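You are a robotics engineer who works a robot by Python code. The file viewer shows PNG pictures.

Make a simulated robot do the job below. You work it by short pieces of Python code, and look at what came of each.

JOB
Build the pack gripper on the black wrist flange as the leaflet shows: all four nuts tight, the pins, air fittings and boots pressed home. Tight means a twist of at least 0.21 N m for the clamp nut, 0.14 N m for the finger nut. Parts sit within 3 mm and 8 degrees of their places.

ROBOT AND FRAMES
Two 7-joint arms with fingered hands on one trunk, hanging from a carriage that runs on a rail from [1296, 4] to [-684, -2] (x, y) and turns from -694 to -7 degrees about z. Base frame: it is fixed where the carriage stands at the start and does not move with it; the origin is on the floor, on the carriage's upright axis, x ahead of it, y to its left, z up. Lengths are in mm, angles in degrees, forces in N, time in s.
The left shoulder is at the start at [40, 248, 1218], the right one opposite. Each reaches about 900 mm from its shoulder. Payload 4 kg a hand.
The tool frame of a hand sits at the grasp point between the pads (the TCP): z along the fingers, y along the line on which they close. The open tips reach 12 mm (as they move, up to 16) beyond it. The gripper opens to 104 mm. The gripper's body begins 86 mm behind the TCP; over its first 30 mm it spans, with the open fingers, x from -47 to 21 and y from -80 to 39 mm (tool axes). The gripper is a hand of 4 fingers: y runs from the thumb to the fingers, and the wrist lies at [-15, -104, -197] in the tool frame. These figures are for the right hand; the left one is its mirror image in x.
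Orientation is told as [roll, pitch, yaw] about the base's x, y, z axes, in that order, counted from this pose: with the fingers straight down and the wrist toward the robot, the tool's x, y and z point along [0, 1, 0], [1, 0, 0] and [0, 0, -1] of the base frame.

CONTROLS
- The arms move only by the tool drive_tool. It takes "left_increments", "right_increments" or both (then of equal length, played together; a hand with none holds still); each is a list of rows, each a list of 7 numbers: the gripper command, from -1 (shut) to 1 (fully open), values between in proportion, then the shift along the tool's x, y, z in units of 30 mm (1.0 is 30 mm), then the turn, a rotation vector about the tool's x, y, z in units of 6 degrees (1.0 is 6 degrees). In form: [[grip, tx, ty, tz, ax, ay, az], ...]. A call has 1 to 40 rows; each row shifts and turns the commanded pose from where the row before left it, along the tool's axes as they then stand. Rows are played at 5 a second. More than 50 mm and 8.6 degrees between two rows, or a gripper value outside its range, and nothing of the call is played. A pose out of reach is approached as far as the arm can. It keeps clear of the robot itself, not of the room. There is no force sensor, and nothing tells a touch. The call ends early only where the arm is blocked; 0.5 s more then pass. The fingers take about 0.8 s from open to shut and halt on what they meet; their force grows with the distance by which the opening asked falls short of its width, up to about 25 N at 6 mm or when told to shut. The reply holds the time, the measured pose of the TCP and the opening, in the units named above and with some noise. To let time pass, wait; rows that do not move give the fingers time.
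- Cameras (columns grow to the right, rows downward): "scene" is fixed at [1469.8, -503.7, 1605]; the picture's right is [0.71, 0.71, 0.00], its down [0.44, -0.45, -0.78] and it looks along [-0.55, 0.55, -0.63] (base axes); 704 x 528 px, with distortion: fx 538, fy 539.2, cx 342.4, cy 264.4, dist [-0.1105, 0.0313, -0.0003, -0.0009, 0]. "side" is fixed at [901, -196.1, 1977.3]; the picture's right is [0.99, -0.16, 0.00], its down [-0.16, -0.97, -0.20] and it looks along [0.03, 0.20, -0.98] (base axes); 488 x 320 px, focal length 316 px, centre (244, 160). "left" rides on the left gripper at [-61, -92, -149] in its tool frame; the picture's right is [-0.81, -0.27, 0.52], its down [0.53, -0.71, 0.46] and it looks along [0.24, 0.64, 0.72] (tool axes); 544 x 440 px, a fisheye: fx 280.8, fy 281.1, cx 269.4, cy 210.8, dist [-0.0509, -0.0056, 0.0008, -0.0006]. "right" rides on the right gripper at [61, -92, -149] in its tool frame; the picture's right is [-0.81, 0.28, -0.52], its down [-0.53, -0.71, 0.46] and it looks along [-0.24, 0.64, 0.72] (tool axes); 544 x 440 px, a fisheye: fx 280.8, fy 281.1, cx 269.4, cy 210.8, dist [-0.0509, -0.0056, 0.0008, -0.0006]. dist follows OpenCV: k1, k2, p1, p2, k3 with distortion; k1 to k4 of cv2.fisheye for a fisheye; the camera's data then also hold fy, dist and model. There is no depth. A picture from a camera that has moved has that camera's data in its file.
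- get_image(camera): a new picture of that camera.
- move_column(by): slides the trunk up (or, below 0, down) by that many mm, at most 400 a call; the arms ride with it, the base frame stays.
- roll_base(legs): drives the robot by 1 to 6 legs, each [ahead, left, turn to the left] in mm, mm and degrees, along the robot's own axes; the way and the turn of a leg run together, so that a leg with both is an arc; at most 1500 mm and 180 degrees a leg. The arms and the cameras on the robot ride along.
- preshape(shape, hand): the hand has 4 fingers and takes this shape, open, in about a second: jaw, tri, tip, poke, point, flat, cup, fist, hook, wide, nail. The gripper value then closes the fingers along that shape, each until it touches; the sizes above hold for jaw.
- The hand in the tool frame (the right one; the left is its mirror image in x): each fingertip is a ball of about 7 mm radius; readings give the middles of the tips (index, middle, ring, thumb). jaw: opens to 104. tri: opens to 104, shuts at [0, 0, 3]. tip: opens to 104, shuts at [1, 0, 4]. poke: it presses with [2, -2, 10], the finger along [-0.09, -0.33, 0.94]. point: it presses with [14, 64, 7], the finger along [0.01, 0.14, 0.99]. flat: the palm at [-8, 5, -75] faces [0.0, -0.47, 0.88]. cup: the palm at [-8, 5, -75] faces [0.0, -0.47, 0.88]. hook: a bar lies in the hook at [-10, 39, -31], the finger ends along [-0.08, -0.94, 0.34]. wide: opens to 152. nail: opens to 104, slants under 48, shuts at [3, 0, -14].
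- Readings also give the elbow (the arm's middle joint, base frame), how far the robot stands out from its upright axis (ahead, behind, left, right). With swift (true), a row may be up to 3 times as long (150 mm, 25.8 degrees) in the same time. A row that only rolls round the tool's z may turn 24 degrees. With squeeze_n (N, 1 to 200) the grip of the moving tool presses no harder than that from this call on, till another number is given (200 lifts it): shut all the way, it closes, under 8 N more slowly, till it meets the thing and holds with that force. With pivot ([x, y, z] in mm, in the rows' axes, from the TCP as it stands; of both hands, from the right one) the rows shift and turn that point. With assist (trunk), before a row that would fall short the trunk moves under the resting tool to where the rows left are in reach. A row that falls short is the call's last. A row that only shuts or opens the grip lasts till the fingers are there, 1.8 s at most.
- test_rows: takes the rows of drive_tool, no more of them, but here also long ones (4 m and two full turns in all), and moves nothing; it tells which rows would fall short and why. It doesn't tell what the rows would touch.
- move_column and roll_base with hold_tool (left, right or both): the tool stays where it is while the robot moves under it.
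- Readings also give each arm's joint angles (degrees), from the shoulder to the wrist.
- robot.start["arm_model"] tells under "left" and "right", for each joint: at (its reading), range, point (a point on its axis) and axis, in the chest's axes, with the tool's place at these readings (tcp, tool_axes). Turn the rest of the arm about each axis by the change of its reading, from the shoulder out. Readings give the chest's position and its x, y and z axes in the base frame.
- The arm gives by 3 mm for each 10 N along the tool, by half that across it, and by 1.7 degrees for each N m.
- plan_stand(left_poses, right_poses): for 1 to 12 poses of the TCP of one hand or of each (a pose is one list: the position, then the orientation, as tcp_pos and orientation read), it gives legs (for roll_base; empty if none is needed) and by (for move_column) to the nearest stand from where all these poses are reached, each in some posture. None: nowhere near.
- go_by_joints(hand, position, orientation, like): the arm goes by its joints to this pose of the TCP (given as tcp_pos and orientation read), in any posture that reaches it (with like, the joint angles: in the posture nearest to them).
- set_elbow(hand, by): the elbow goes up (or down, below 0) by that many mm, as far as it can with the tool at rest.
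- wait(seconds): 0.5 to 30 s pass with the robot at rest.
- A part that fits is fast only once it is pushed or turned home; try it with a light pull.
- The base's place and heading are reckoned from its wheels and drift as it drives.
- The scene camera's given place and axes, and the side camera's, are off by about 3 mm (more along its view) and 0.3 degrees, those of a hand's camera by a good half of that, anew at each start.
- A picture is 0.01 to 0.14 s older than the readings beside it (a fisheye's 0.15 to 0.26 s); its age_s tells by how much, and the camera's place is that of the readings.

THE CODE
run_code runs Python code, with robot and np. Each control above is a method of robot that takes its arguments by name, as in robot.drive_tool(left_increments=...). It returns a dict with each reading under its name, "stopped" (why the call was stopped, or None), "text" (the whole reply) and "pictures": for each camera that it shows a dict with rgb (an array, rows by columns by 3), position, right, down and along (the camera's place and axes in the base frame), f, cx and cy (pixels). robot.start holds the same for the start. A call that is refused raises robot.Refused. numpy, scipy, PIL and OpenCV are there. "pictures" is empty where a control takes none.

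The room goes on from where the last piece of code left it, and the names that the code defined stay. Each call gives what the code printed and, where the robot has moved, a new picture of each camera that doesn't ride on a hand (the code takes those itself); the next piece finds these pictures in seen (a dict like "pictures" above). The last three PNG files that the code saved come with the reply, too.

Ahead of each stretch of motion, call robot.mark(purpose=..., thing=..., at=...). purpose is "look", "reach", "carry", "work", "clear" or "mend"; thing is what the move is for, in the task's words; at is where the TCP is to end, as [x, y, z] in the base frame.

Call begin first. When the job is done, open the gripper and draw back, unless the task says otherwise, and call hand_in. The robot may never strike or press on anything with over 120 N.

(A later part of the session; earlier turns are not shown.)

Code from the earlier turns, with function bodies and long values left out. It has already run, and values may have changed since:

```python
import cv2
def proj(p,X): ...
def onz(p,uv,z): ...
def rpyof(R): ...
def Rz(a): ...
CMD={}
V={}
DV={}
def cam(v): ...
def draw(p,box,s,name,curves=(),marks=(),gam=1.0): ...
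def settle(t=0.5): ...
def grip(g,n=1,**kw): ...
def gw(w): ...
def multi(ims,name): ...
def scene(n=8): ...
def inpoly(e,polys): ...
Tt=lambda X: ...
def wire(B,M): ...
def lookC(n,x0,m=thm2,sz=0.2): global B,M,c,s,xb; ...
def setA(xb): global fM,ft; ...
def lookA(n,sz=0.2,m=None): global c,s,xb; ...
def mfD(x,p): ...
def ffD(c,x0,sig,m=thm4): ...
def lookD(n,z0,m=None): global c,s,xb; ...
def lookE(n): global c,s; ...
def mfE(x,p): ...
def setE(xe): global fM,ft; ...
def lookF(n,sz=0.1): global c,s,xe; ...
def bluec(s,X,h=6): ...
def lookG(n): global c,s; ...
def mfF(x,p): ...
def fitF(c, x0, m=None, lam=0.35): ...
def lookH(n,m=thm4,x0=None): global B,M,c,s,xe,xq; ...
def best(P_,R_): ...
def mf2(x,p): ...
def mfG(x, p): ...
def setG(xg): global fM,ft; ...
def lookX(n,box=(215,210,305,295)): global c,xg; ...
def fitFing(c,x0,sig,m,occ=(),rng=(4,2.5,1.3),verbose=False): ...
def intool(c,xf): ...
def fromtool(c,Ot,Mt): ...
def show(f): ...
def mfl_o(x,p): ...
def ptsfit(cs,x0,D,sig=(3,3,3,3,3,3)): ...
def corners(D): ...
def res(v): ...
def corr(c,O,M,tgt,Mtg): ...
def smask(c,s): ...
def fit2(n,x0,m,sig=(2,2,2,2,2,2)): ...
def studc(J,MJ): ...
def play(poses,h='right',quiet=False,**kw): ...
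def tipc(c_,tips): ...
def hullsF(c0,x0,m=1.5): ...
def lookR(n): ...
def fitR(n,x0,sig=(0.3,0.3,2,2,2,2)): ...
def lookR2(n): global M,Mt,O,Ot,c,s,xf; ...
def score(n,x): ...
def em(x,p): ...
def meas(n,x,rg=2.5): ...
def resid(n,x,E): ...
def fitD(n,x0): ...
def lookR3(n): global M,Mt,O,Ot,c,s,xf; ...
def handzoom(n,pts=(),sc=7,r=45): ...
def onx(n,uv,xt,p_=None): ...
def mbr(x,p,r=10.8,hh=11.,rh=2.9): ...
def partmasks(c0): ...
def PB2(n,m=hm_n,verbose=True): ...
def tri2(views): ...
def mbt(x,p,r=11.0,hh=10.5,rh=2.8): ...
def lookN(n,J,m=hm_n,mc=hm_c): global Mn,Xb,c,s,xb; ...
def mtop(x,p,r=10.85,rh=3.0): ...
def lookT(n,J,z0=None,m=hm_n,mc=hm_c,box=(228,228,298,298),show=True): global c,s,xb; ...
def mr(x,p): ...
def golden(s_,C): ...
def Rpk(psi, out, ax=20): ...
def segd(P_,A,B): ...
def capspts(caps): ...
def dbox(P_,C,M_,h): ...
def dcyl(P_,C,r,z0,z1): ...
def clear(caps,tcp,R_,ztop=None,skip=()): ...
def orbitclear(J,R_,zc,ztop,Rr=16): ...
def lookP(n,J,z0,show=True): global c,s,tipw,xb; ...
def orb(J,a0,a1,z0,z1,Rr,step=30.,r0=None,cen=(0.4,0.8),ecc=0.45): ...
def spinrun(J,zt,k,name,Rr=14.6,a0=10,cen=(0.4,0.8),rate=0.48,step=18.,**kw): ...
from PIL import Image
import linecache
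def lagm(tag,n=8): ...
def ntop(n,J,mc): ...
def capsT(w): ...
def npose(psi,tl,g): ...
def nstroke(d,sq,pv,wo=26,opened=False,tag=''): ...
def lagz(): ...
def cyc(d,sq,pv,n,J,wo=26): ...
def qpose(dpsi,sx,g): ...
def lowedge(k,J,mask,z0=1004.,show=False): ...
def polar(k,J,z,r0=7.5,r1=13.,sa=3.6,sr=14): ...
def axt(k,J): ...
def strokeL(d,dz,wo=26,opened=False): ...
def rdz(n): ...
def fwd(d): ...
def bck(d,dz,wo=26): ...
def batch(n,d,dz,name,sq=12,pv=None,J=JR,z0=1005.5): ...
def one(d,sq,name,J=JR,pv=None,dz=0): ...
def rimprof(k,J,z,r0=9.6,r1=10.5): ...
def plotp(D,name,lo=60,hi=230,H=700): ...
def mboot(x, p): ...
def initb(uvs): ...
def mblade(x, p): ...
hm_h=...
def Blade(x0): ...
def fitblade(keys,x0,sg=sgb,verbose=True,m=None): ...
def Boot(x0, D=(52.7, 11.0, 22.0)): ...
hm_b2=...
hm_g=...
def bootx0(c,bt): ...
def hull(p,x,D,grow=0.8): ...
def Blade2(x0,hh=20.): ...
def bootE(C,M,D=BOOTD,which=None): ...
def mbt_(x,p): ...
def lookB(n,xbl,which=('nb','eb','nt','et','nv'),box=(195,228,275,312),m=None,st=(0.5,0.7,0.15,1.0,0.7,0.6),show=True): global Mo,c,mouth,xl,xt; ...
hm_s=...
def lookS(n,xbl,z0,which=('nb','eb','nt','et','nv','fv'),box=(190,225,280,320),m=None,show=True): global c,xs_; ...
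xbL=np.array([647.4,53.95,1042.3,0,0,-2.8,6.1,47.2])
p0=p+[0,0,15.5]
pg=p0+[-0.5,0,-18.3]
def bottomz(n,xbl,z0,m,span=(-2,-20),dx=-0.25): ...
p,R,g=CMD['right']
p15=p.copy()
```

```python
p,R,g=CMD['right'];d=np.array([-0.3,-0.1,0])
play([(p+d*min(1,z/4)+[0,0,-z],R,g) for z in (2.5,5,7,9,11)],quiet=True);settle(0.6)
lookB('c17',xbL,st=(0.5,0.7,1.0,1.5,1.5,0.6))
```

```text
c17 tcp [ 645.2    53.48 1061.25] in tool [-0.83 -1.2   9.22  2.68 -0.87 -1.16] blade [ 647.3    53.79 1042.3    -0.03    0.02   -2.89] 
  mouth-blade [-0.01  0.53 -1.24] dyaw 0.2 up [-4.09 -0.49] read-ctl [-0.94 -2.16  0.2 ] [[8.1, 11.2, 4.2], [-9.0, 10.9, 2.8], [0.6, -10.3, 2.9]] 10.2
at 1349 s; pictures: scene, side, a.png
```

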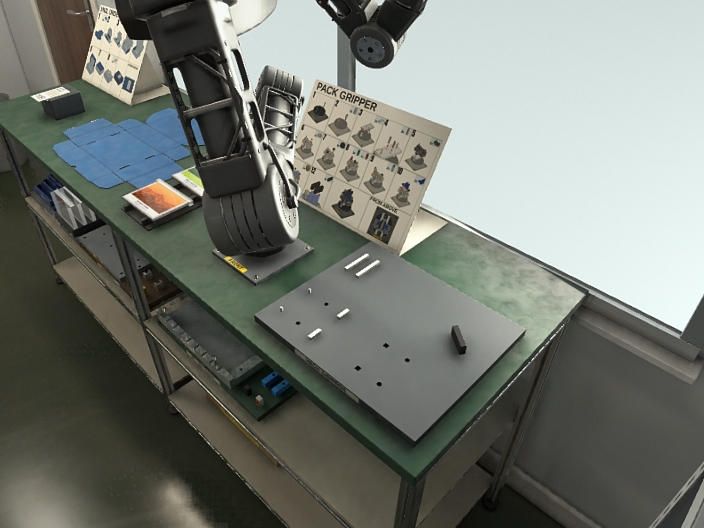

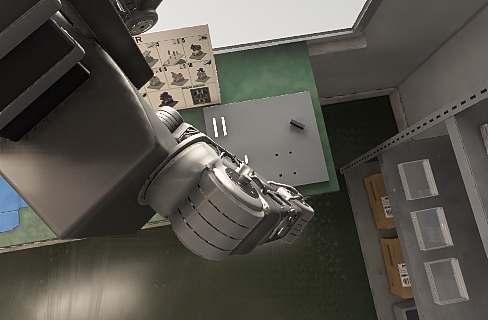

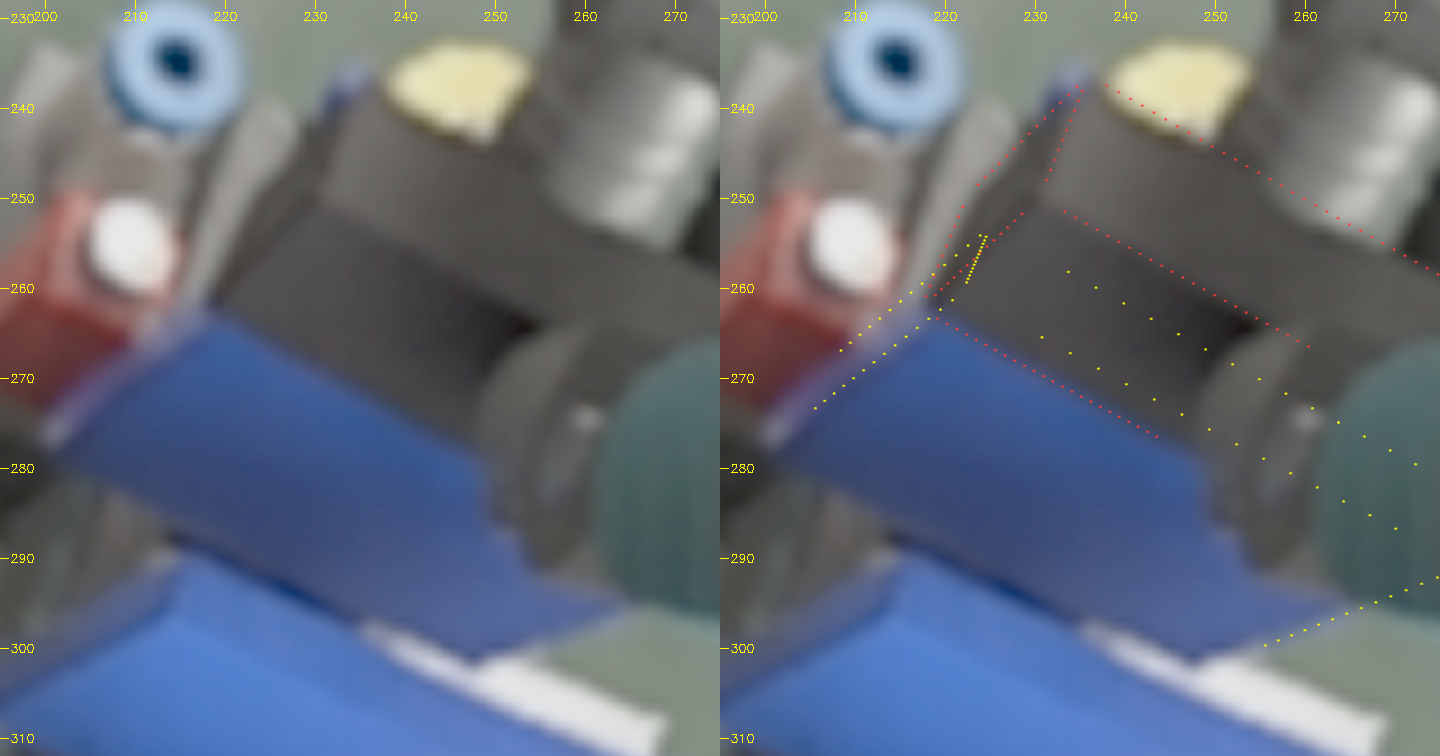

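```python
p,R,g=CMD['right']
play([(p+[0.1*z/2,0.05*z,-z],R,g) for z in (2,4,6)],quiet=True);settle(0.6)
lookB('c18',xbL,st=(0.5,0.7,1.0,1.5,1.5,0.6))
```

```text
c18 tcp [ 645.11   54.   1054.61] in tool [-0.82 -1.08  9.24  0.99 -0.31 -1.74] blade [ 647.26   53.77 1042.3    -0.01    0.01   -3.01] 
  mouth-blade [-0.45  0.98 -7.91] dyaw 0.9 up [-2.52 -0.01] read-ctl [-0.08 -0.94 -0.29] [[8.1, 11.2, 4.2], [-9.0, 10.9, 2.8], [-0.3, -9.5, 2.7]] 10.4
at 1351 s; pictures: scene, side, a.png
```

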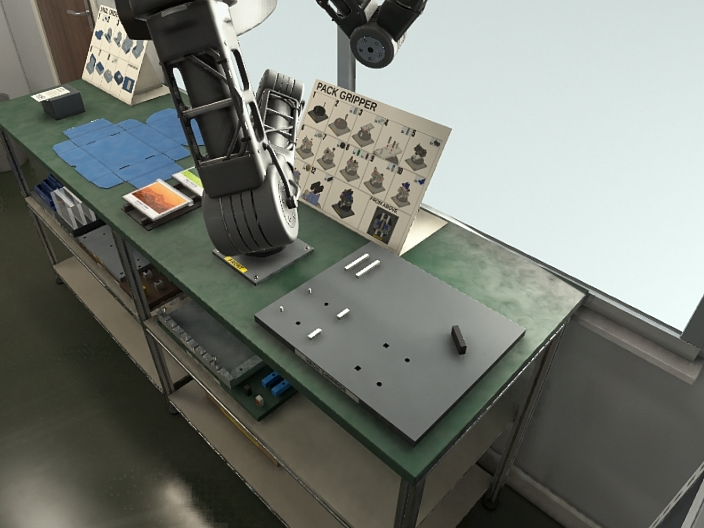

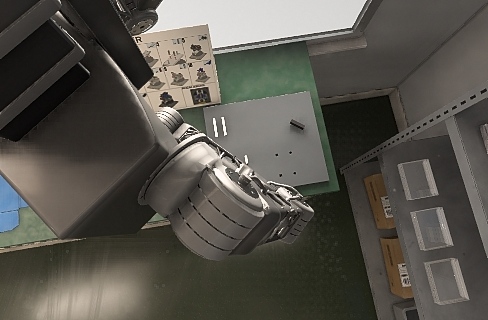

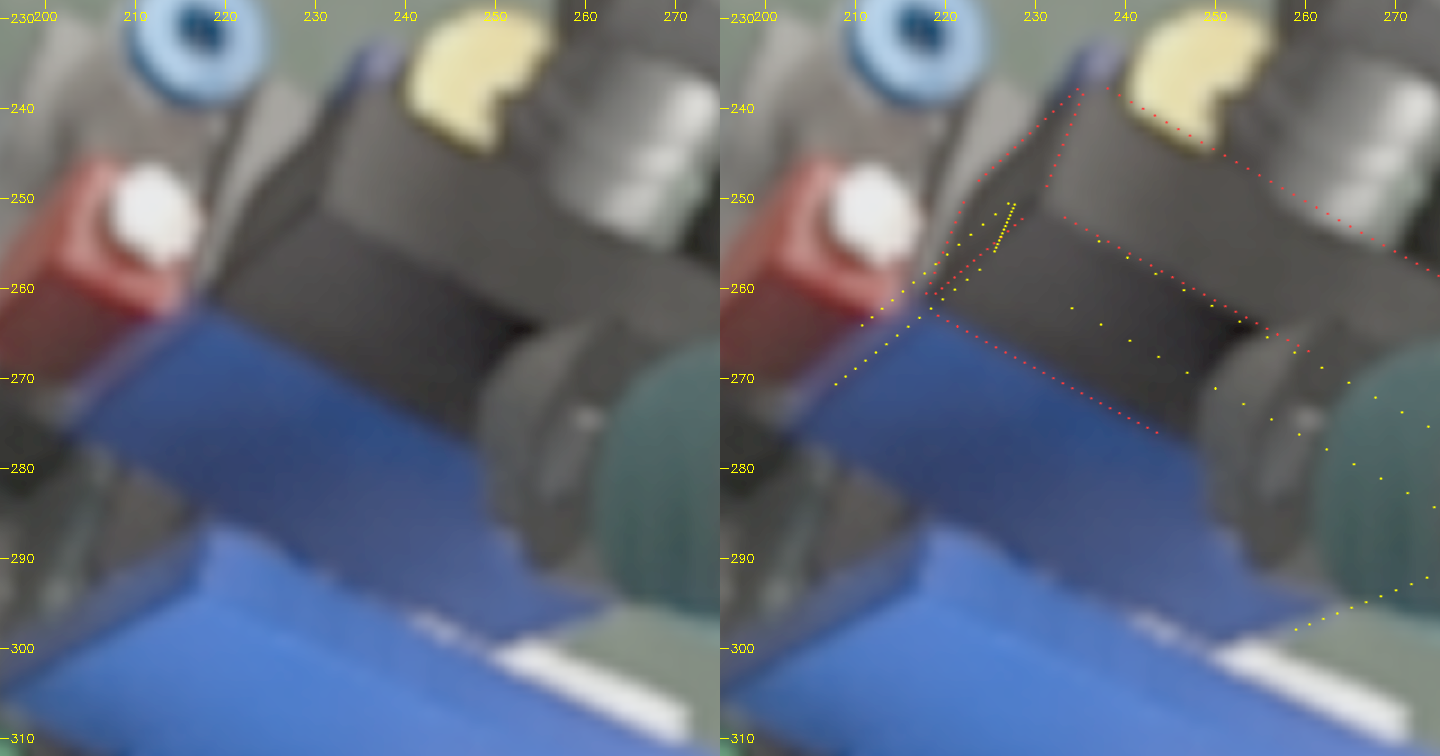

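```python
robot.mark(purpose='work',thing='first black boot',at=[646,54,1054])
p,R,g=CMD['right']
play([(p+[0.04*z,-0.03*z,-z],R,g) for z in (2.5,5.5,8.5,10.5)],quiet=True);settle(0.5)
lookB('c19',xbL,st=(0.5,0.4,3.0,1.0,1.5,0.6),show=False);print(bottomz('c19',xbL,1024,hm_g))
p,R,g=CMD['right'];pH=np.array([647.6,52.6,1059.5])
play([(p,R,gw(17)),(p+[0.2,0,5],R,gw(17)),(pH-[0,0,5],R,gw(17)),(pH,R,gw(12)),(pH,R,-1)],quiet=True,squeeze_n=12);settle(0.5)
lookS('c20',xbL,1046.);print(bottomz('c20',xbL,1024,hm_s))
```

```text
c19 tcp [ 645.86   53.64 1044.08] in tool [-0.7  -0.97 10.33 -1.03 -0.59 -1.48] blade [ 647.26   53.69 1042.3    -0.05    0.02   -2.87] 
  mouth-blade [ -0.22   0.69 -19.54] dyaw 0.5 up [-0.43 -0.49] read-ctl [-0.6   0.63  0.73] [[8.9, 10.6, 2.6], [-9.0, 10.9, 2.8], [1.1, -10.4, 2.8]] 8.4
1045.13
c20 tcp [ 646.63   53.91 1060.11] boot top [ 647.2    54.36 1045.34    0.38    0.57   -1.91] in tool [-0.44 -0.44 14.78] read-ctl [0.44 0.21 1.33] [[9.0, 4.8, 4.4], [-8.7, 1.7, 2.9], [0.6, -3.1, 1.9]] 0.1
1045.36
at 1356 s; pictures: scene, side, a.png
```

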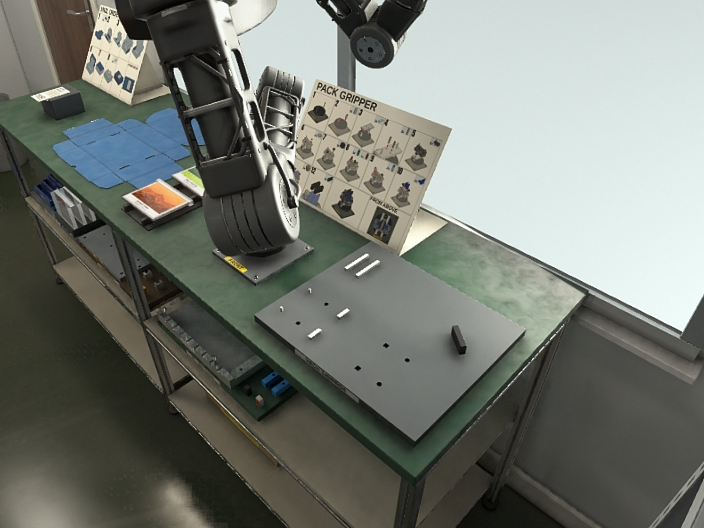

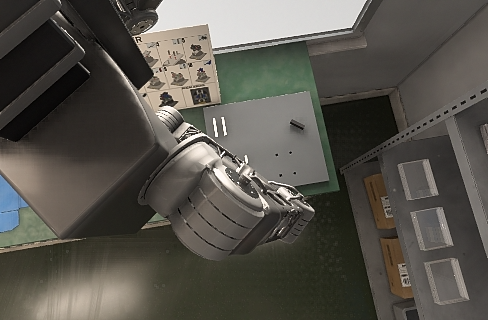

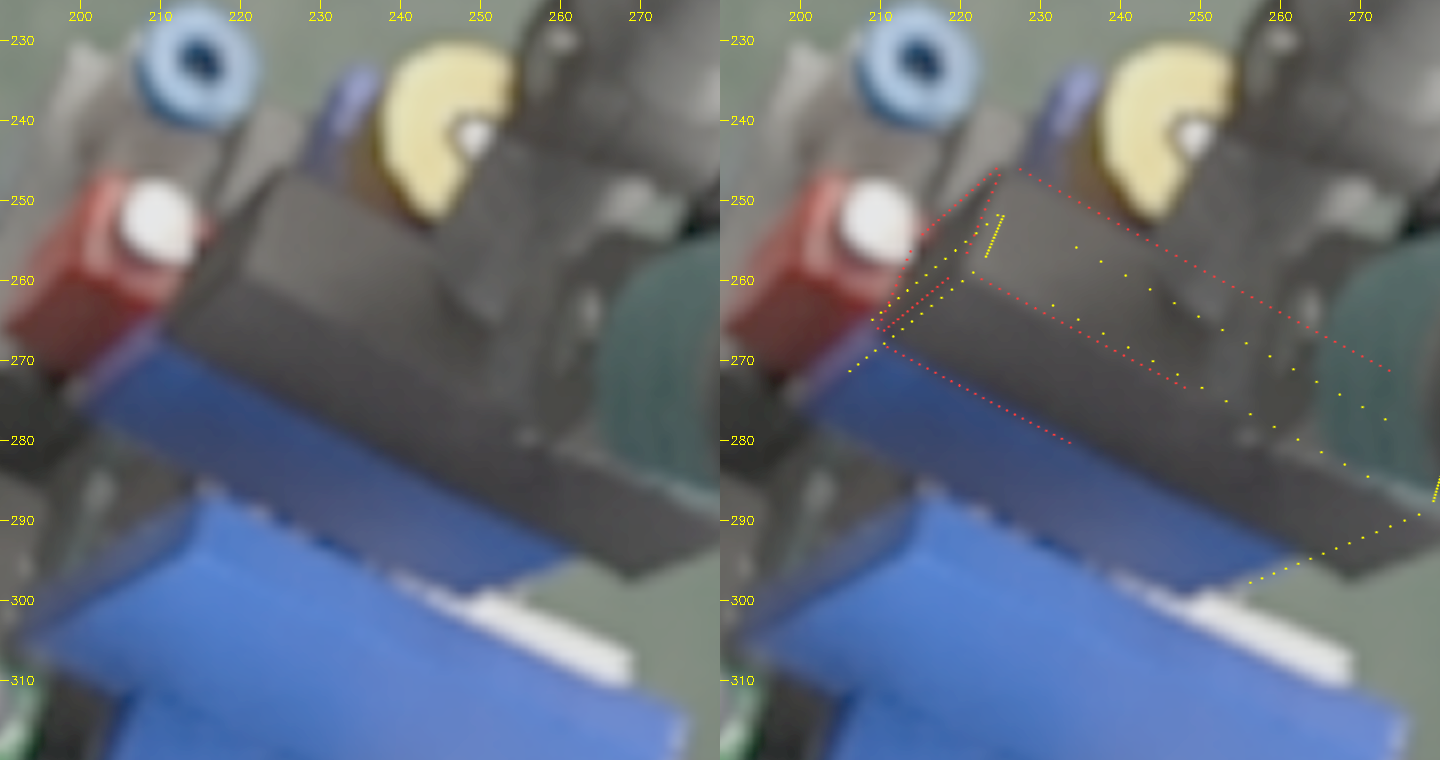

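```python
p,R,g=CMD['right']
def pz(z): k=max(0,z-4.5);return (p+[0.2*k,0.08*k,-z],R,g)
play([pz(z) for z in (2.5,5,7,9)],quiet=True);settle(0.5);lookS('c21',xbL,1045.2,show=False);print(bottomz('c21',xbL,1023,hm_s))
play([pz(z) for z in (11,13.5)],quiet=True);settle(0.5);lookS('c22',xbL,1045.1,show=False);print(bottomz('c22',xbL,1023,hm_s))
play([pz(z) for z in (15.5,17.5)],quiet=True);settle(0.6);lookS('c23',xbL,1045.);print(bottomz('c23',xbL,1023,hm_s))
```

```text
c21 tcp [ 645.65   54.17 1054.89] boot top [ 647.09   54.02 1044.58    0.41    0.42   -2.51] in tool [ 0.01 -1.41 10.32] read-ctl [-1.81 -0.24  3.82] [[7.7, 3.0, 2.9], [-8.7, 1.7, 2.9], [0.6, -3.1, 1.9]] 0.1
1044.89
c22 tcp [ 644.62   54.47 1054.5 ] boot top [ 647.08   53.93 1044.96    0.78    0.17   -2.49] in tool [ 0.35 -2.5   9.53] read-ctl [-3.51  0.05  7.08] [[8.3, 1.5, 2.7], [-8.7, 1.7, 2.9], [-0.1, -4.8, 2.9]] 0.1
1044.97
c23 tcp [ 644.28   54.62 1054.56] boot top [ 647.1    54.01 1044.92    0.41    0.21   -2.47] in tool [ 0.38 -2.92  9.62] read-ctl [-5.86 -0.21 10.72] [[8.1, 1.6, 3.4], [-8.1, 0.9, 2.9], [-0.1, -4.8, 2.9]] 0.1
1044.96
at 1360 s; pictures: scene, side, a.png
```

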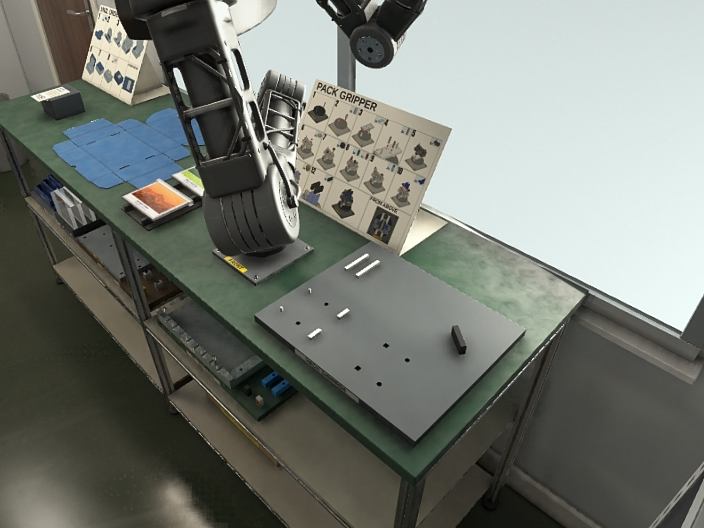

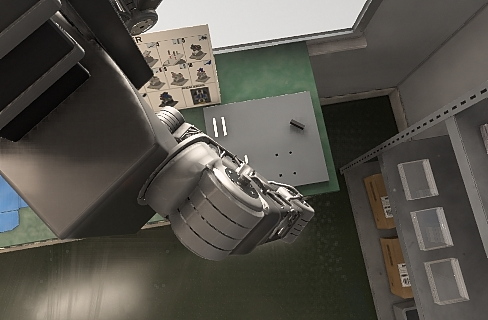

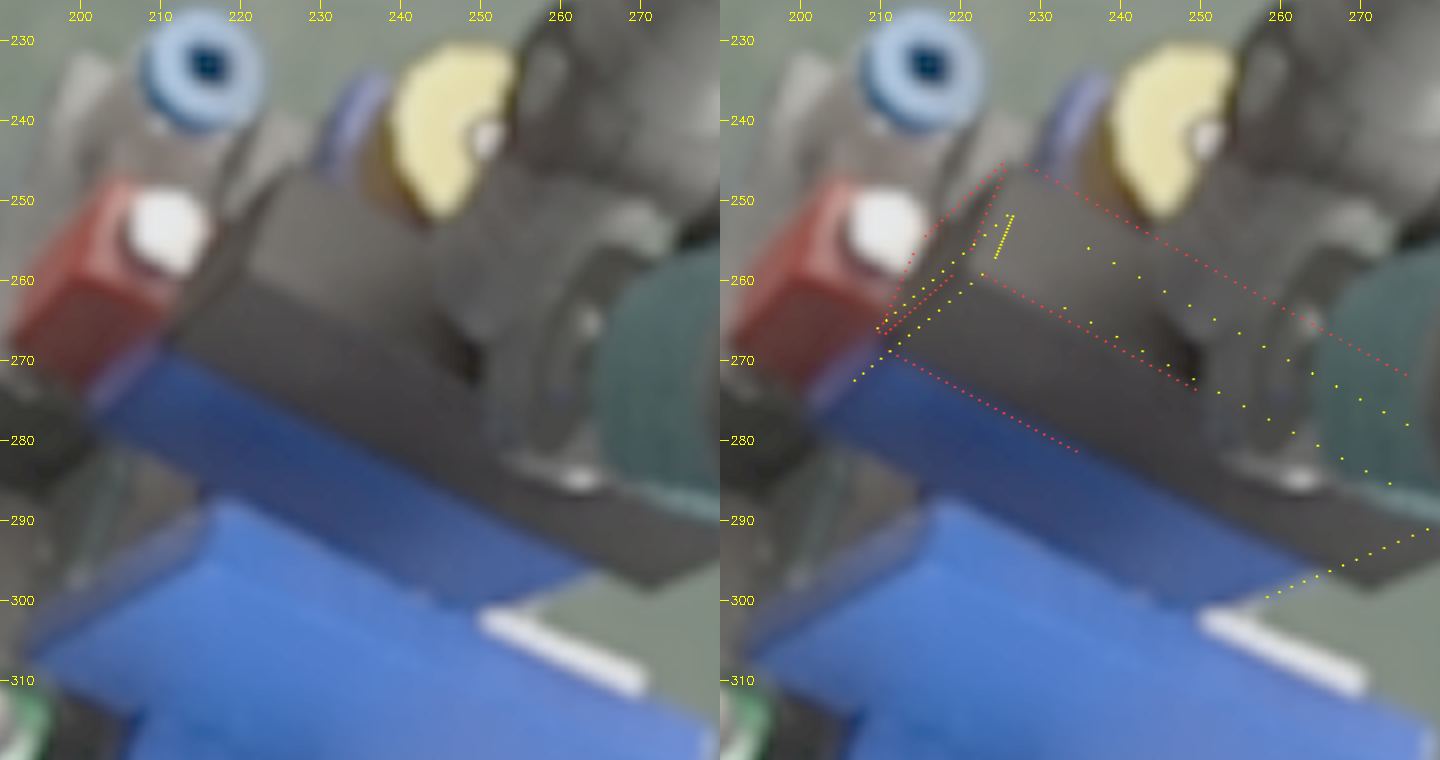

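```python
p0=pH.copy();pg=np.array([647.3,52.5,1042.3]);R=CMD['right'][1]
play([pz(13),pz(8),pz(3),(p0,R,-1),(p0,R,gw(18)),(p0+[-0.2,0,-7],R,gw(18)),(pg+[0,0,3.5],R,gw(18)),(pg,R,gw(18))],quiet=True,squeeze_n=200);settle(0.5)
lookS('c24',xbL,1045.,m=hm_b2,show=False);print(bottomz('c24',xbL,1023,hm_g))
grip(-1,2,squeeze_n=2);settle(0.5);lookS('c25',xbL,1045.,m=hm_g,show=False);print(bottomz('c25',xbL,1023,hm_g))
p,R,g=CMD['right'];play([(p+[0,0,z],R,g) for z in (1.6,3.2)],quiet=True);settle(0.6);lookS('c26',xbL,1046,m=hm_g);print(bottomz('c26',xbL,1024,hm_g))
```

```text
c24 tcp [ 645.73   53.87 1043.8 ] boot top [ 647.16   54.27 1043.52    0.38    0.59   -2.82] in tool [-0.5  -1.4   0.28] read-ctl [-1.24  0.03  0.87] [[8.7, 16.4, 4.7], [-9.4, 15.7, 4.3], [0.3, -14.9, 2.8]] 17.0
1044.21
c25 tcp [ 646.51   54.   1043.55] boot top [ 647.17   54.29 1043.44    0.38    0.63   -2.8 ] in tool [-0.34 -0.64  0.11] read-ctl [0.2  0.02 0.65] [[9.6, 11.7, 4.0], [-8.6, 12.5, 4.2], [0.5, -12.1, 3.4]] 8.8
1044.04
c26 tcp [ 646.55   53.53 1046.33] boot top [ 647.1    54.09 1045.32    0.17    0.53   -2.67] in tool [-0.6  -0.51  1.01] read-ctl [-0.22 -0.18  0.89] [[9.3, 10.5, 3.9], [-8.6, 12.5, 4.2], [0.5, -12.1, 3.4]] 8.8
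1045.87
at 1366 s; pictures: scene, side, a.png
```

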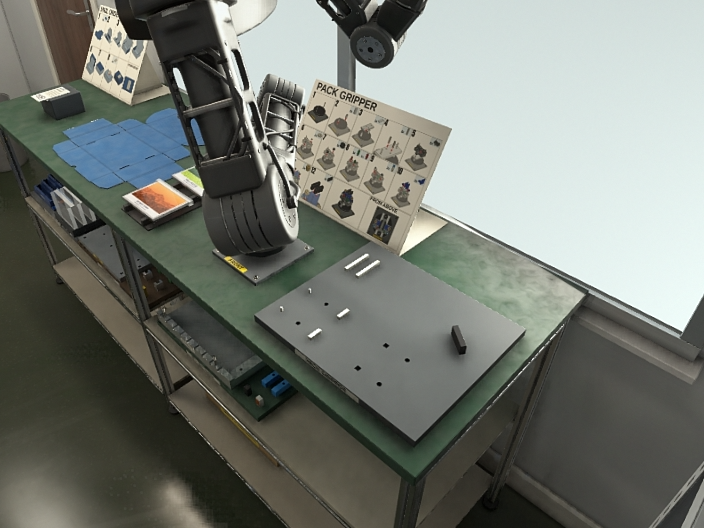

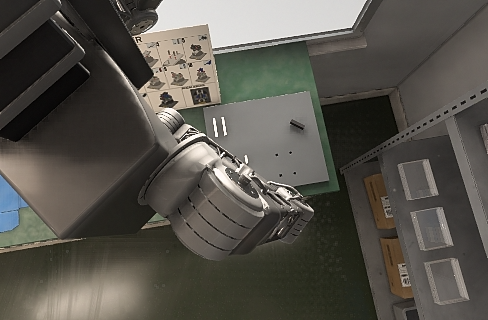

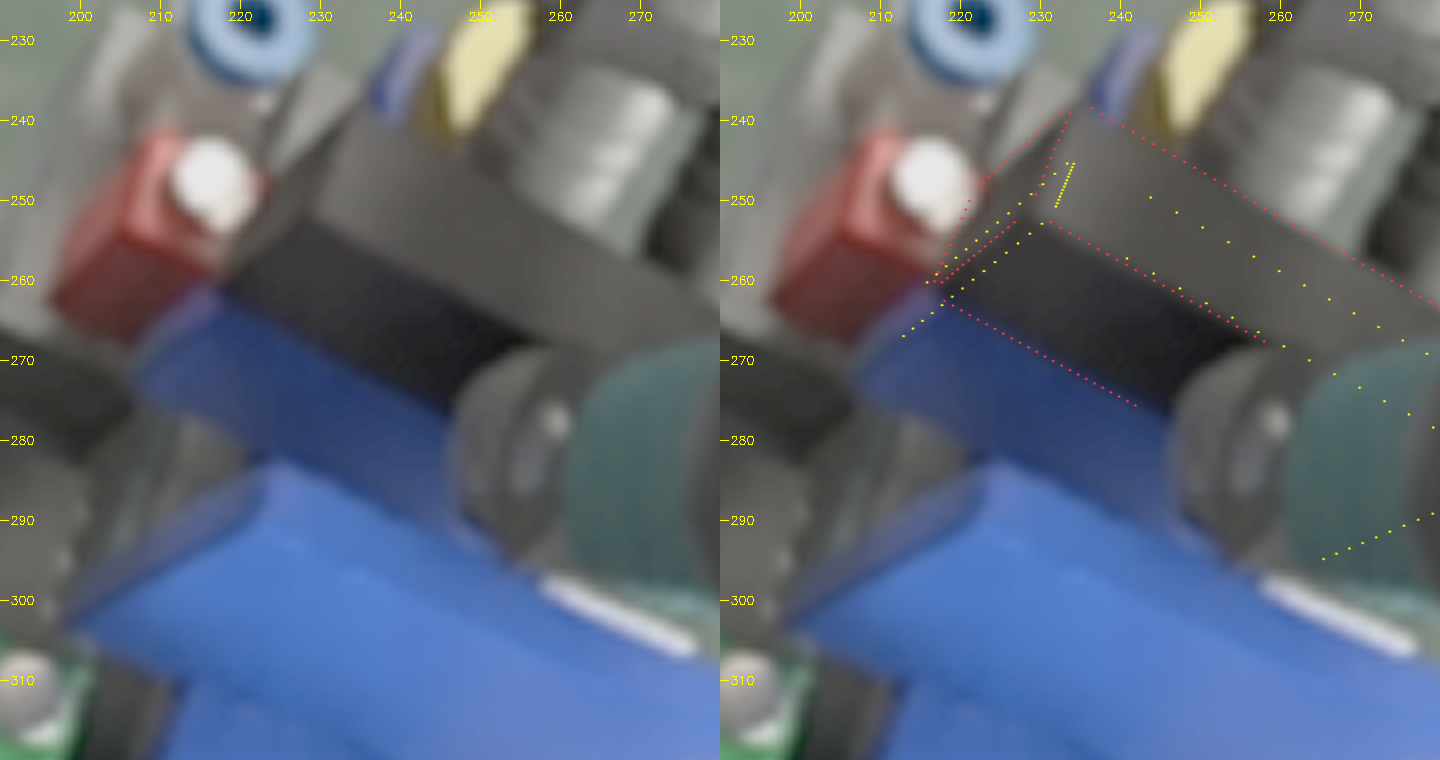

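```python
def faceview(n,xbl,sg_=1,t0=-32,t1=8,z0=998,z1=1054,sc=8,xo_=5.25):
    cc=cam(n);M=Rz(xbl[5]);T,Z=np.meshgrid(np.arange(t0,t1,1/sc),np.arange(z1,z0,-1/sc))
    X=np.r_[xbl[:2],0]+np.stack([np.full(T.shape,sg_*xo_),T*sg_,0*T],-1)@M.T+Z[...,None]*np.array([0,0,1.])
    u=proj(cc,X.reshape(-1,3)).astype(np.float32).reshape(*T.shape,2)
    im=cv2.remap(cc['rgb'],np.ascontiguousarray(u[...,0]),np.ascontiguousarray(u[...,1]),cv2.INTER_CUBIC);im=np.ascontiguousarray((255*np.clip(im/255.*1.5,0,1)**0.6).astype(np.uint8))
    for z in (1023,1045): cv2.line(im,(0,int((z1-z)*sc)),(im.shape[1],int((z1-z)*sc)),(255,255,0),1)
    cv2.putText(im,n,(2,14),0,0.5,(255,255,0),1);return im
ks=['c9','c13','c14','c15','c19','c24','c25','c26']
Image.fromarray(np.vstack([np.hstack([faceview(k,xbL) for k in ks[:4]]),np.hstack([faceview(k,xbL) for k in ks[4:]])])).save('a.png')
for k in ks: print(k,DV[k].round(2),cam(k)['tcp'])
```

```text
c9 [-3.02 -0.8  -2.36  0.03  0.06  0.  ] [ 644.94   53.78 1043.89]
c13 [-0.92 -0.81 -0.98 -0.02  0.05  0.04] [ 645.09   53.37 1043.83]
c14 [-2.05 -1.88 -0.68  0.02  0.1   0.02] [ 646.42   53.31 1043.15]
c15 [-1.38 -1.36 -1.29 -0.01  0.06 -0.01] [ 645.37   53.9  1046.59]
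c19 [-1.89 -2.09 -1.77  0.01  0.06 -0.  ] [ 645.86   53.64 1044.08]
c24 [-1.76 -1.37 -1.44  0.02  0.09  0.03] [ 645.73   53.87 1043.8 ]
c25 [-2.34 -1.66 -1.47  0.01  0.1   0.06] [ 646.51   54.   1043.55]
c26 [-1.84 -1.88 -2.1  -0.04  0.1   0.02] [ 646.55   53.53 1046.33]
at 1366 s; pictures: a.png
```

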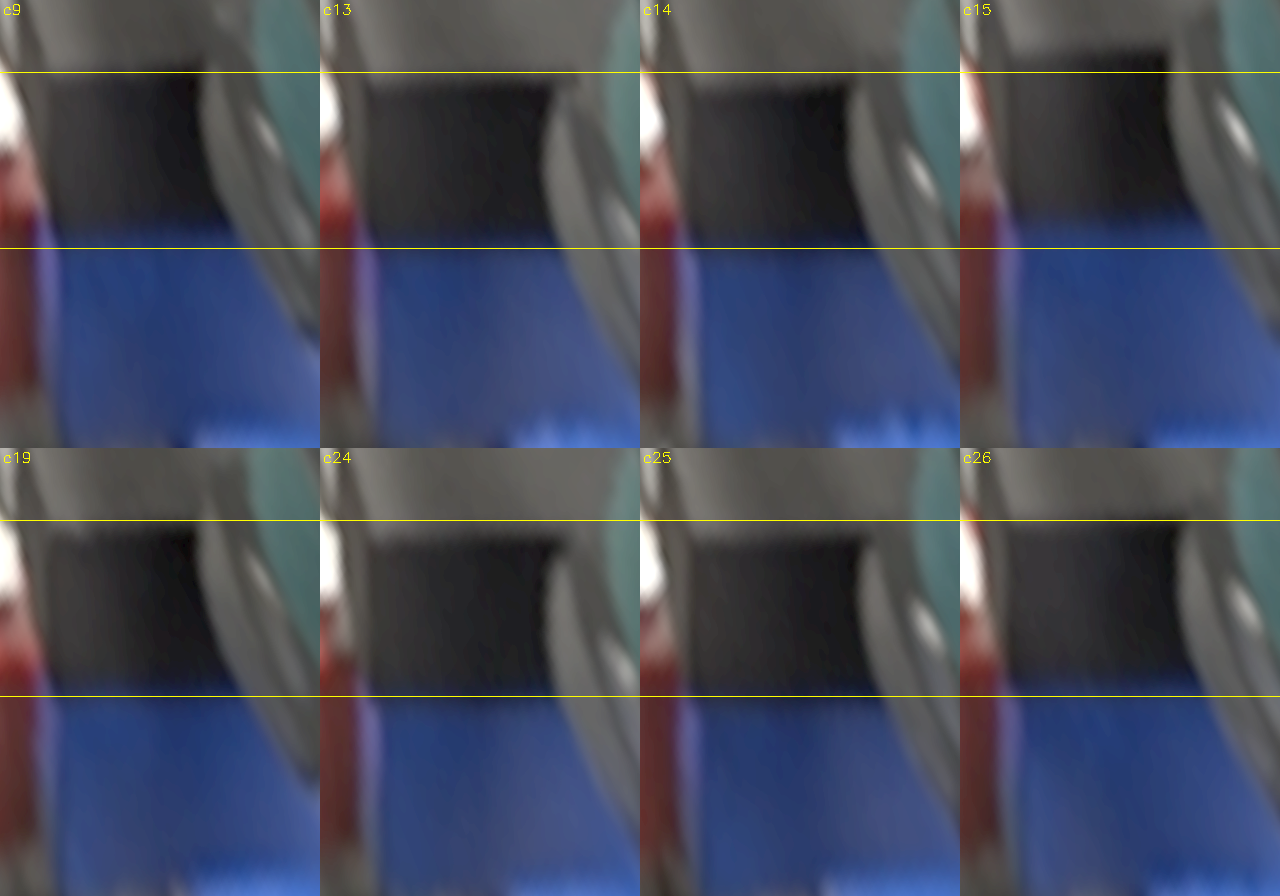

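```python
p,R,g=CMD['right'];play([(p+[0,0,z],R,g) for z in (1.6,3.2)],quiet=True);settle(0.6);lookS('c27',xbL,1047,m=hm_g,show=False);print(bottomz('c27',xbL,1025,hm_g))
multi([faceview(k,xbL) for k in ('c24','c25','c26','c27')],'a.png')
multi([draw(cam(k),(205,230,275,300),6,'b.png',[],gam=0.5) for k in ('c25','c26','c27')],'b.png')
```

```text
c27 tcp [ 646.17   53.48 1048.79] boot top [ 647.04   54.02 1048.48    0.4     0.74   -2.66] in tool [-0.6  -0.82  0.32] read-ctl [ 0.93 -0.37 -0.49] [[8.8, 10.4, 3.5], [-8.6, 12.5, 4.2], [0.5, -12.1, 3.4]] 9.3
1049.13
at 1367 s; pictures: scene, side, a.png, b.png
```

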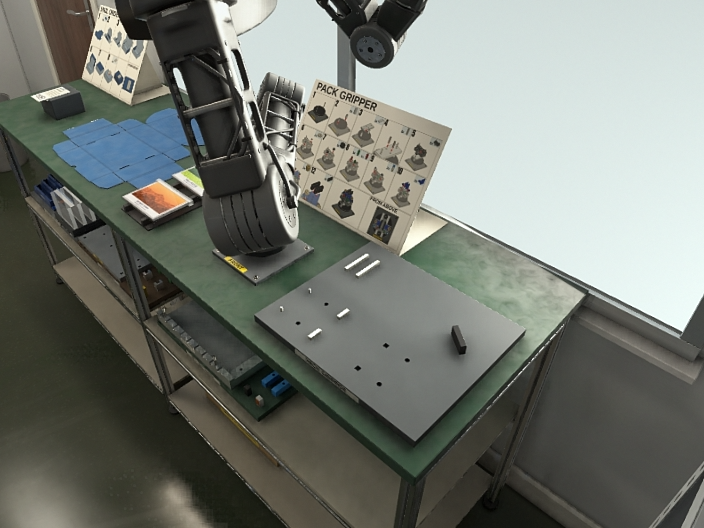

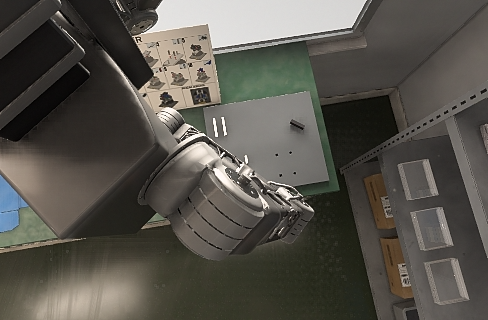

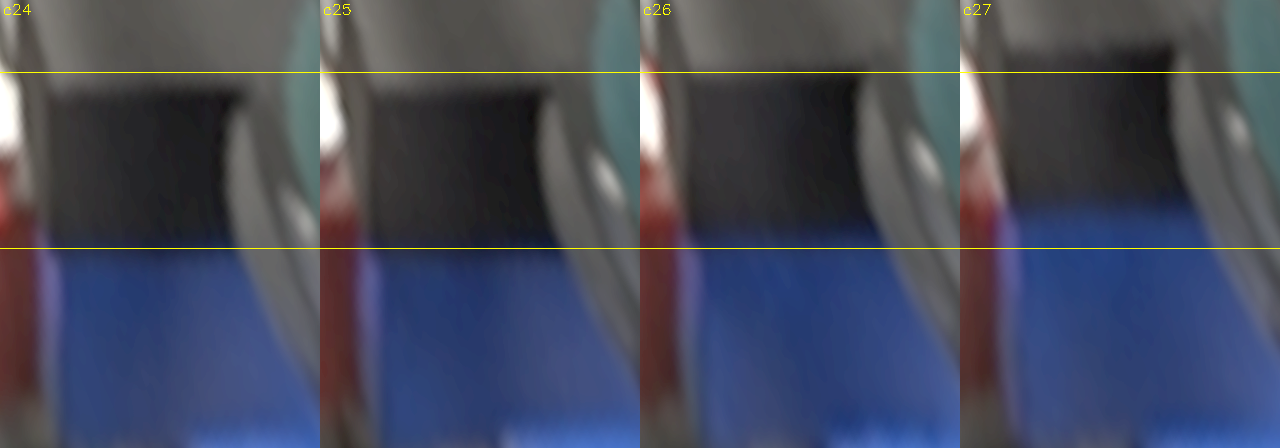

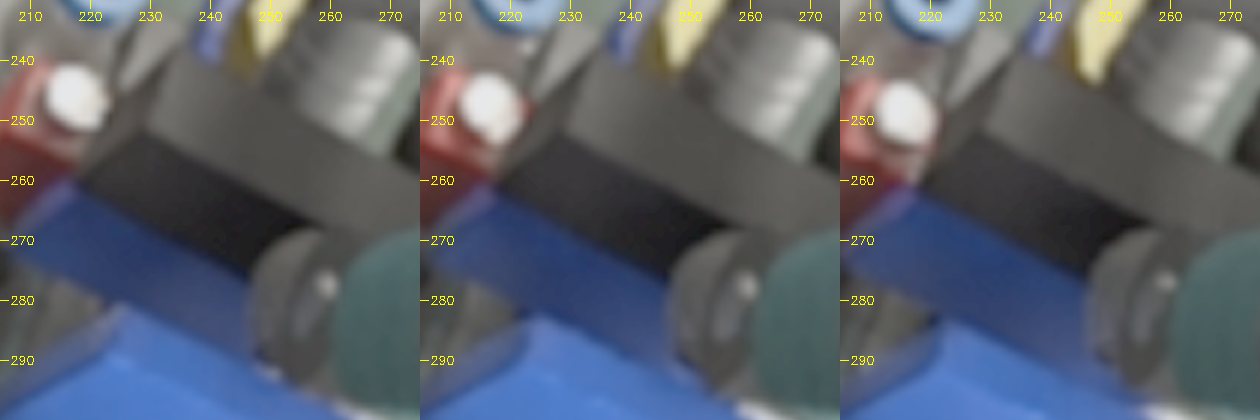

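```python
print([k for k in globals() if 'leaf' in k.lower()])
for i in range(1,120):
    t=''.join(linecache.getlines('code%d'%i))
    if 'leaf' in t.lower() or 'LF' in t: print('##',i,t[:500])
print(list(V.keys())[:60])
```

```text
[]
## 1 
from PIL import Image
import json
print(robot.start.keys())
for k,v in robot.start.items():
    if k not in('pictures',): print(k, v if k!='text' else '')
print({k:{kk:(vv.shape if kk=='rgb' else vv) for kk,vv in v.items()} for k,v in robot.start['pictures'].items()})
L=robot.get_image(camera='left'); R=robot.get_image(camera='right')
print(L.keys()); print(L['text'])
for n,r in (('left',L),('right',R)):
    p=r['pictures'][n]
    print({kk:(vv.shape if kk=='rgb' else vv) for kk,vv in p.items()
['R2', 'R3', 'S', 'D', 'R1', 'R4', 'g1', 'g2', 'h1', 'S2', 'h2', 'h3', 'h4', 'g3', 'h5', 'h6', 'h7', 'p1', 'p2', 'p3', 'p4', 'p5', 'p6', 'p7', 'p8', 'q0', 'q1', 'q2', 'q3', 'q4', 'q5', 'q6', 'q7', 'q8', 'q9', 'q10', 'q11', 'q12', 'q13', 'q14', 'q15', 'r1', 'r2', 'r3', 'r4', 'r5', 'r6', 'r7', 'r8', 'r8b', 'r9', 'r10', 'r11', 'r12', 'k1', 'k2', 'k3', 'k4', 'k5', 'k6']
at 1367 s; pictures: none, as the robot has not moved
```

```python
s=scene(60)
# leaflet plane from its corners in the scene picture and a hand picture
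def ray(p,uv):
    X=onz(p,uv,0.);d=X-p['position'];return d/np.linalg.norm(d)*np.sign(d@p['along'])
def tri2(obs):
    A=np.zeros((3,3));b=np.zeros(3)
    for p,uv in obs:
        d=ray(p,uv);Mq=np.eye(3)-np.outer(d,d);A+=Mq;b+=Mq@p['position']
    return np.linalg.solve(A,b)
ca=cam('a35')
LTL=tri2([(s,(317,79)),(ca,(281.5,23.5))]);LBL=tri2([(s,(277,187)),(ca,(128.5,133.5))]);print(LTL,LBL)
ex=np.array([1,0,0.]);LBR=onz(s,(398,256),LBL[2]);LTR=onz(s,(453,128),LTL[2]);print(LBR,LTR)
def rect(p,u0,u1,v0,v1,sc):
    ex=(LBR-LBL);w=np.linalg.norm(ex);ex=ex/w;ey=LTL-LBL;h=np.linalg.norm(ey);ey=ey/h
    U,Vv=np.meshgrid(np.arange(u0*w,u1*w,1/sc),np.arange(v1*h,v0*h,-1/sc));X=LBL+U[...,None]*ex+Vv[...,None]*ey
    u=proj(p,X.reshape(-1,3)).astype(np.float32).reshape(*U.shape,2)
    return cv2.remap(p['rgb'],np.ascontiguousarray(u[...,0]),np.ascontiguousarray(u[...,1]),cv2.INTER_CUBIC)
L=[]
nrm=np.cross(LBR-LBL,LTL-LBL);nrm/=np.linalg.norm(nrm)
for nm,(a,b) in (('p12',(0.3,0.16)),('fin',(0.6,0.16)),('above',(0.87,0.16))):
    Xc=LBL+a*(LBR-LBL)+b*(LTL-LBL);o=[]
    for k in V:
        try:
            v=cam(k);d=Xc-v['position'];D_=np.linalg.norm(d)
            if 'tcp' in v and d@v['along']/D_>0.55:
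                u=proj(v,Xc)[0]
                if 40<u[0]<500 and 40<u[1]<400 and not inpoly(u[None],[hm_h])[0]: o.append((round(float(abs(d@nrm)/D_)**0.5/D_*1000,2),k,u.round().tolist()))
        except Exception as e: pass
    print(nm,sorted(o)[::-1][:14])
Image.fromarray(rect(s,0,1,0,1,3.2)).save('a.png')
```

```text
Traceback (most recent call last):
  File "code570", line 4, in ray
    X=onz(p,uv,0.);d=X-p['position'];return d/np.linalg.norm(d)*np.sign(d@p['along'])
  File "code2", line 33, in onz
    d=ray(p,uv);o=p['position'];return o+d*(z-o[2])/d[2]
  File "code570", line 4, in ray
    X=onz(p,uv,0.);d=X-p['position'];return d/np.linalg.norm(d)*np.sign(d@p['along'])
  File "code2", line 33, in onz
    d=ray(p,uv);o=p['position'];return o+d*(z-o[2])/d[2]
RecursionError: maximum recursion depth exceeded
at 1367 s; pictures: none, as the robot has not moved
```

```python
import ast
found=[]
for i in range(1,569):
    t=''.join(linecache.getlines('code%d'%i))
    if 'def ray(' in t:
        for nd in ast.parse(t).body:
            if isinstance(nd,ast.FunctionDef) and nd.name=='ray': found.append((i,ast.get_source_segment(t,nd)))
print(found);exec(found[-1][1],globals())
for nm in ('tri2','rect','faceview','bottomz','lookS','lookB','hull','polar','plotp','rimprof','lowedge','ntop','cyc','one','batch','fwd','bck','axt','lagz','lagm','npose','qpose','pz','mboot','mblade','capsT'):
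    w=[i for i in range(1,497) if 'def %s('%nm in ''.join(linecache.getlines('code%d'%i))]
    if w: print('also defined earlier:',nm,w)
ca=cam('a35')
LTL=tri2([(s,(317,79)),(ca,(281.5,23.5))]);LBL=tri2([(s,(277,187)),(ca,(128.5,133.5))]);print(LTL,LBL)
LBR=onz(s,(398,256),LBL[2]);LTR=onz(s,(453,128),LTL[2]);print(LBR,LTR)
def rect(p,u0,u1,v0,v1,sc):
    ex=(LBR-LBL);w=np.linalg.norm(ex);ex=ex/w;ey=LTL-LBL;h=np.linalg.norm(ey);ey=ey/h
    U,Vv=np.meshgrid(np.arange(u0*w,u1*w,1/sc),np.arange(v1*h,v0*h,-1/sc));X=LBL+U[...,None]*ex+Vv[...,None]*ey
    u=proj(p,X.reshape(-1,3)).astype(np.float32).reshape(*U.shape,2)
    return cv2.remap(p['rgb'],np.ascontiguousarray(u[...,0]),np.ascontiguousarray(u[...,1]),cv2.INTER_CUBIC)
nrm=np.cross(LBR-LBL,LTL-LBL);nrm/=np.linalg.norm(nrm);CAND={}
for nm,(a,b) in (('p12',(0.3,0.16)),('fin',(0.6,0.16)),('above',(0.87,0.16))):
    Xc=LBL+a*(LBR-LBL)+b*(LTL-LBL);o=[]
    for k in V:
        try:
            v=cam(k);d=Xc-v['position'];D_=np.linalg.norm(d)
            if 'tcp' in v and d@v['along']/D_>0.55:
                u=proj(v,Xc)[0]
                if 40<u[0]<500 and 40<u[1]<400 and not inpoly(u[None],[hm_h])[0]: o.append((round(float(abs(d@nrm)/D_)**0.5/D_*1000,2),k,u.round().tolist()))
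        except Exception as e: pass
    CAND[nm]=sorted(o)[::-1];print(nm,len(o),CAND[nm][:14])
Image.fromarray(rect(s,0,1,0,1,3.2)).save('a.png')
```

```text
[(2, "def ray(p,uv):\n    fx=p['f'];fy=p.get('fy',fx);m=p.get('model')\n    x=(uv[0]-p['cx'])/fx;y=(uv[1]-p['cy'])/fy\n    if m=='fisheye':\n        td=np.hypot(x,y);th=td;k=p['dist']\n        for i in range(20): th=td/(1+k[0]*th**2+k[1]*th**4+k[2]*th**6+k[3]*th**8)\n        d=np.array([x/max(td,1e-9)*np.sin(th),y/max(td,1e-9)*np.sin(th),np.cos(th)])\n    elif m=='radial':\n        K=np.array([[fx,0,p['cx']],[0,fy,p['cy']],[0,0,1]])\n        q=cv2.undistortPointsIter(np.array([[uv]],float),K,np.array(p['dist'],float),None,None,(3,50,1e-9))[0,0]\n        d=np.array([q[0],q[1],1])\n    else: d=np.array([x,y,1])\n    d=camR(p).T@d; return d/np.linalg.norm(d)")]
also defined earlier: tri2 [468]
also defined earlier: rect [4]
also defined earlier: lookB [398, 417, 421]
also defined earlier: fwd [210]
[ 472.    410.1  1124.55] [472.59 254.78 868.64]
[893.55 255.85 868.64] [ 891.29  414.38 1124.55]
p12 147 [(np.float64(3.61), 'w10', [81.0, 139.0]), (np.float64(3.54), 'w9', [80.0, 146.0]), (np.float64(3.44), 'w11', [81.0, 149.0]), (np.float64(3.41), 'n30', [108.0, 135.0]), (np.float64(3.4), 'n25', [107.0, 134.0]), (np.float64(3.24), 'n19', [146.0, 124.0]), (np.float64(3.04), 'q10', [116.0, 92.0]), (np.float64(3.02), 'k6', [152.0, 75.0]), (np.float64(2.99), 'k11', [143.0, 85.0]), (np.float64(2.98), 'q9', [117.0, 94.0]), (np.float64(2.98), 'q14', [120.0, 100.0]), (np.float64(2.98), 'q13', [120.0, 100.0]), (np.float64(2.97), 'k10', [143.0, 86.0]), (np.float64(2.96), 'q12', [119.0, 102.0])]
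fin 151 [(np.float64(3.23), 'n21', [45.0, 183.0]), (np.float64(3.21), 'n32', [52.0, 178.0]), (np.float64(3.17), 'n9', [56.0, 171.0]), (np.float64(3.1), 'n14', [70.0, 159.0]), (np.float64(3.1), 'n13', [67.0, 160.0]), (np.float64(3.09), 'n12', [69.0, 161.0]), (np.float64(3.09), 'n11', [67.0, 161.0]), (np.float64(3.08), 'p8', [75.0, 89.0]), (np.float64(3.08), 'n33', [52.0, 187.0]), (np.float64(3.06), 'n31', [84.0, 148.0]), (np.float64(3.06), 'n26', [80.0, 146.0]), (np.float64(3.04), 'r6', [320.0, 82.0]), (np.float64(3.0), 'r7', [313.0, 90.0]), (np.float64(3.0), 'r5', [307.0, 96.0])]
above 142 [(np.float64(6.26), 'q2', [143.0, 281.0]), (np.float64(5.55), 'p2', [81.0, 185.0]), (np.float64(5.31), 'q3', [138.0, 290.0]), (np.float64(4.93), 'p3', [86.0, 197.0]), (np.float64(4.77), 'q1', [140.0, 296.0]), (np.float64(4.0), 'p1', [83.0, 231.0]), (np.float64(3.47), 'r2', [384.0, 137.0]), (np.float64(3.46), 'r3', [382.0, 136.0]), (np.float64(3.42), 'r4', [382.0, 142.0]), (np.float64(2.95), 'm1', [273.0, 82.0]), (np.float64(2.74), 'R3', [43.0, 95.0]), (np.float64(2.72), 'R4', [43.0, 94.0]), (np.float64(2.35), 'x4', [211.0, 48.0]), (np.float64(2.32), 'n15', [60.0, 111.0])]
at 1367 s; pictures: a.png
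```

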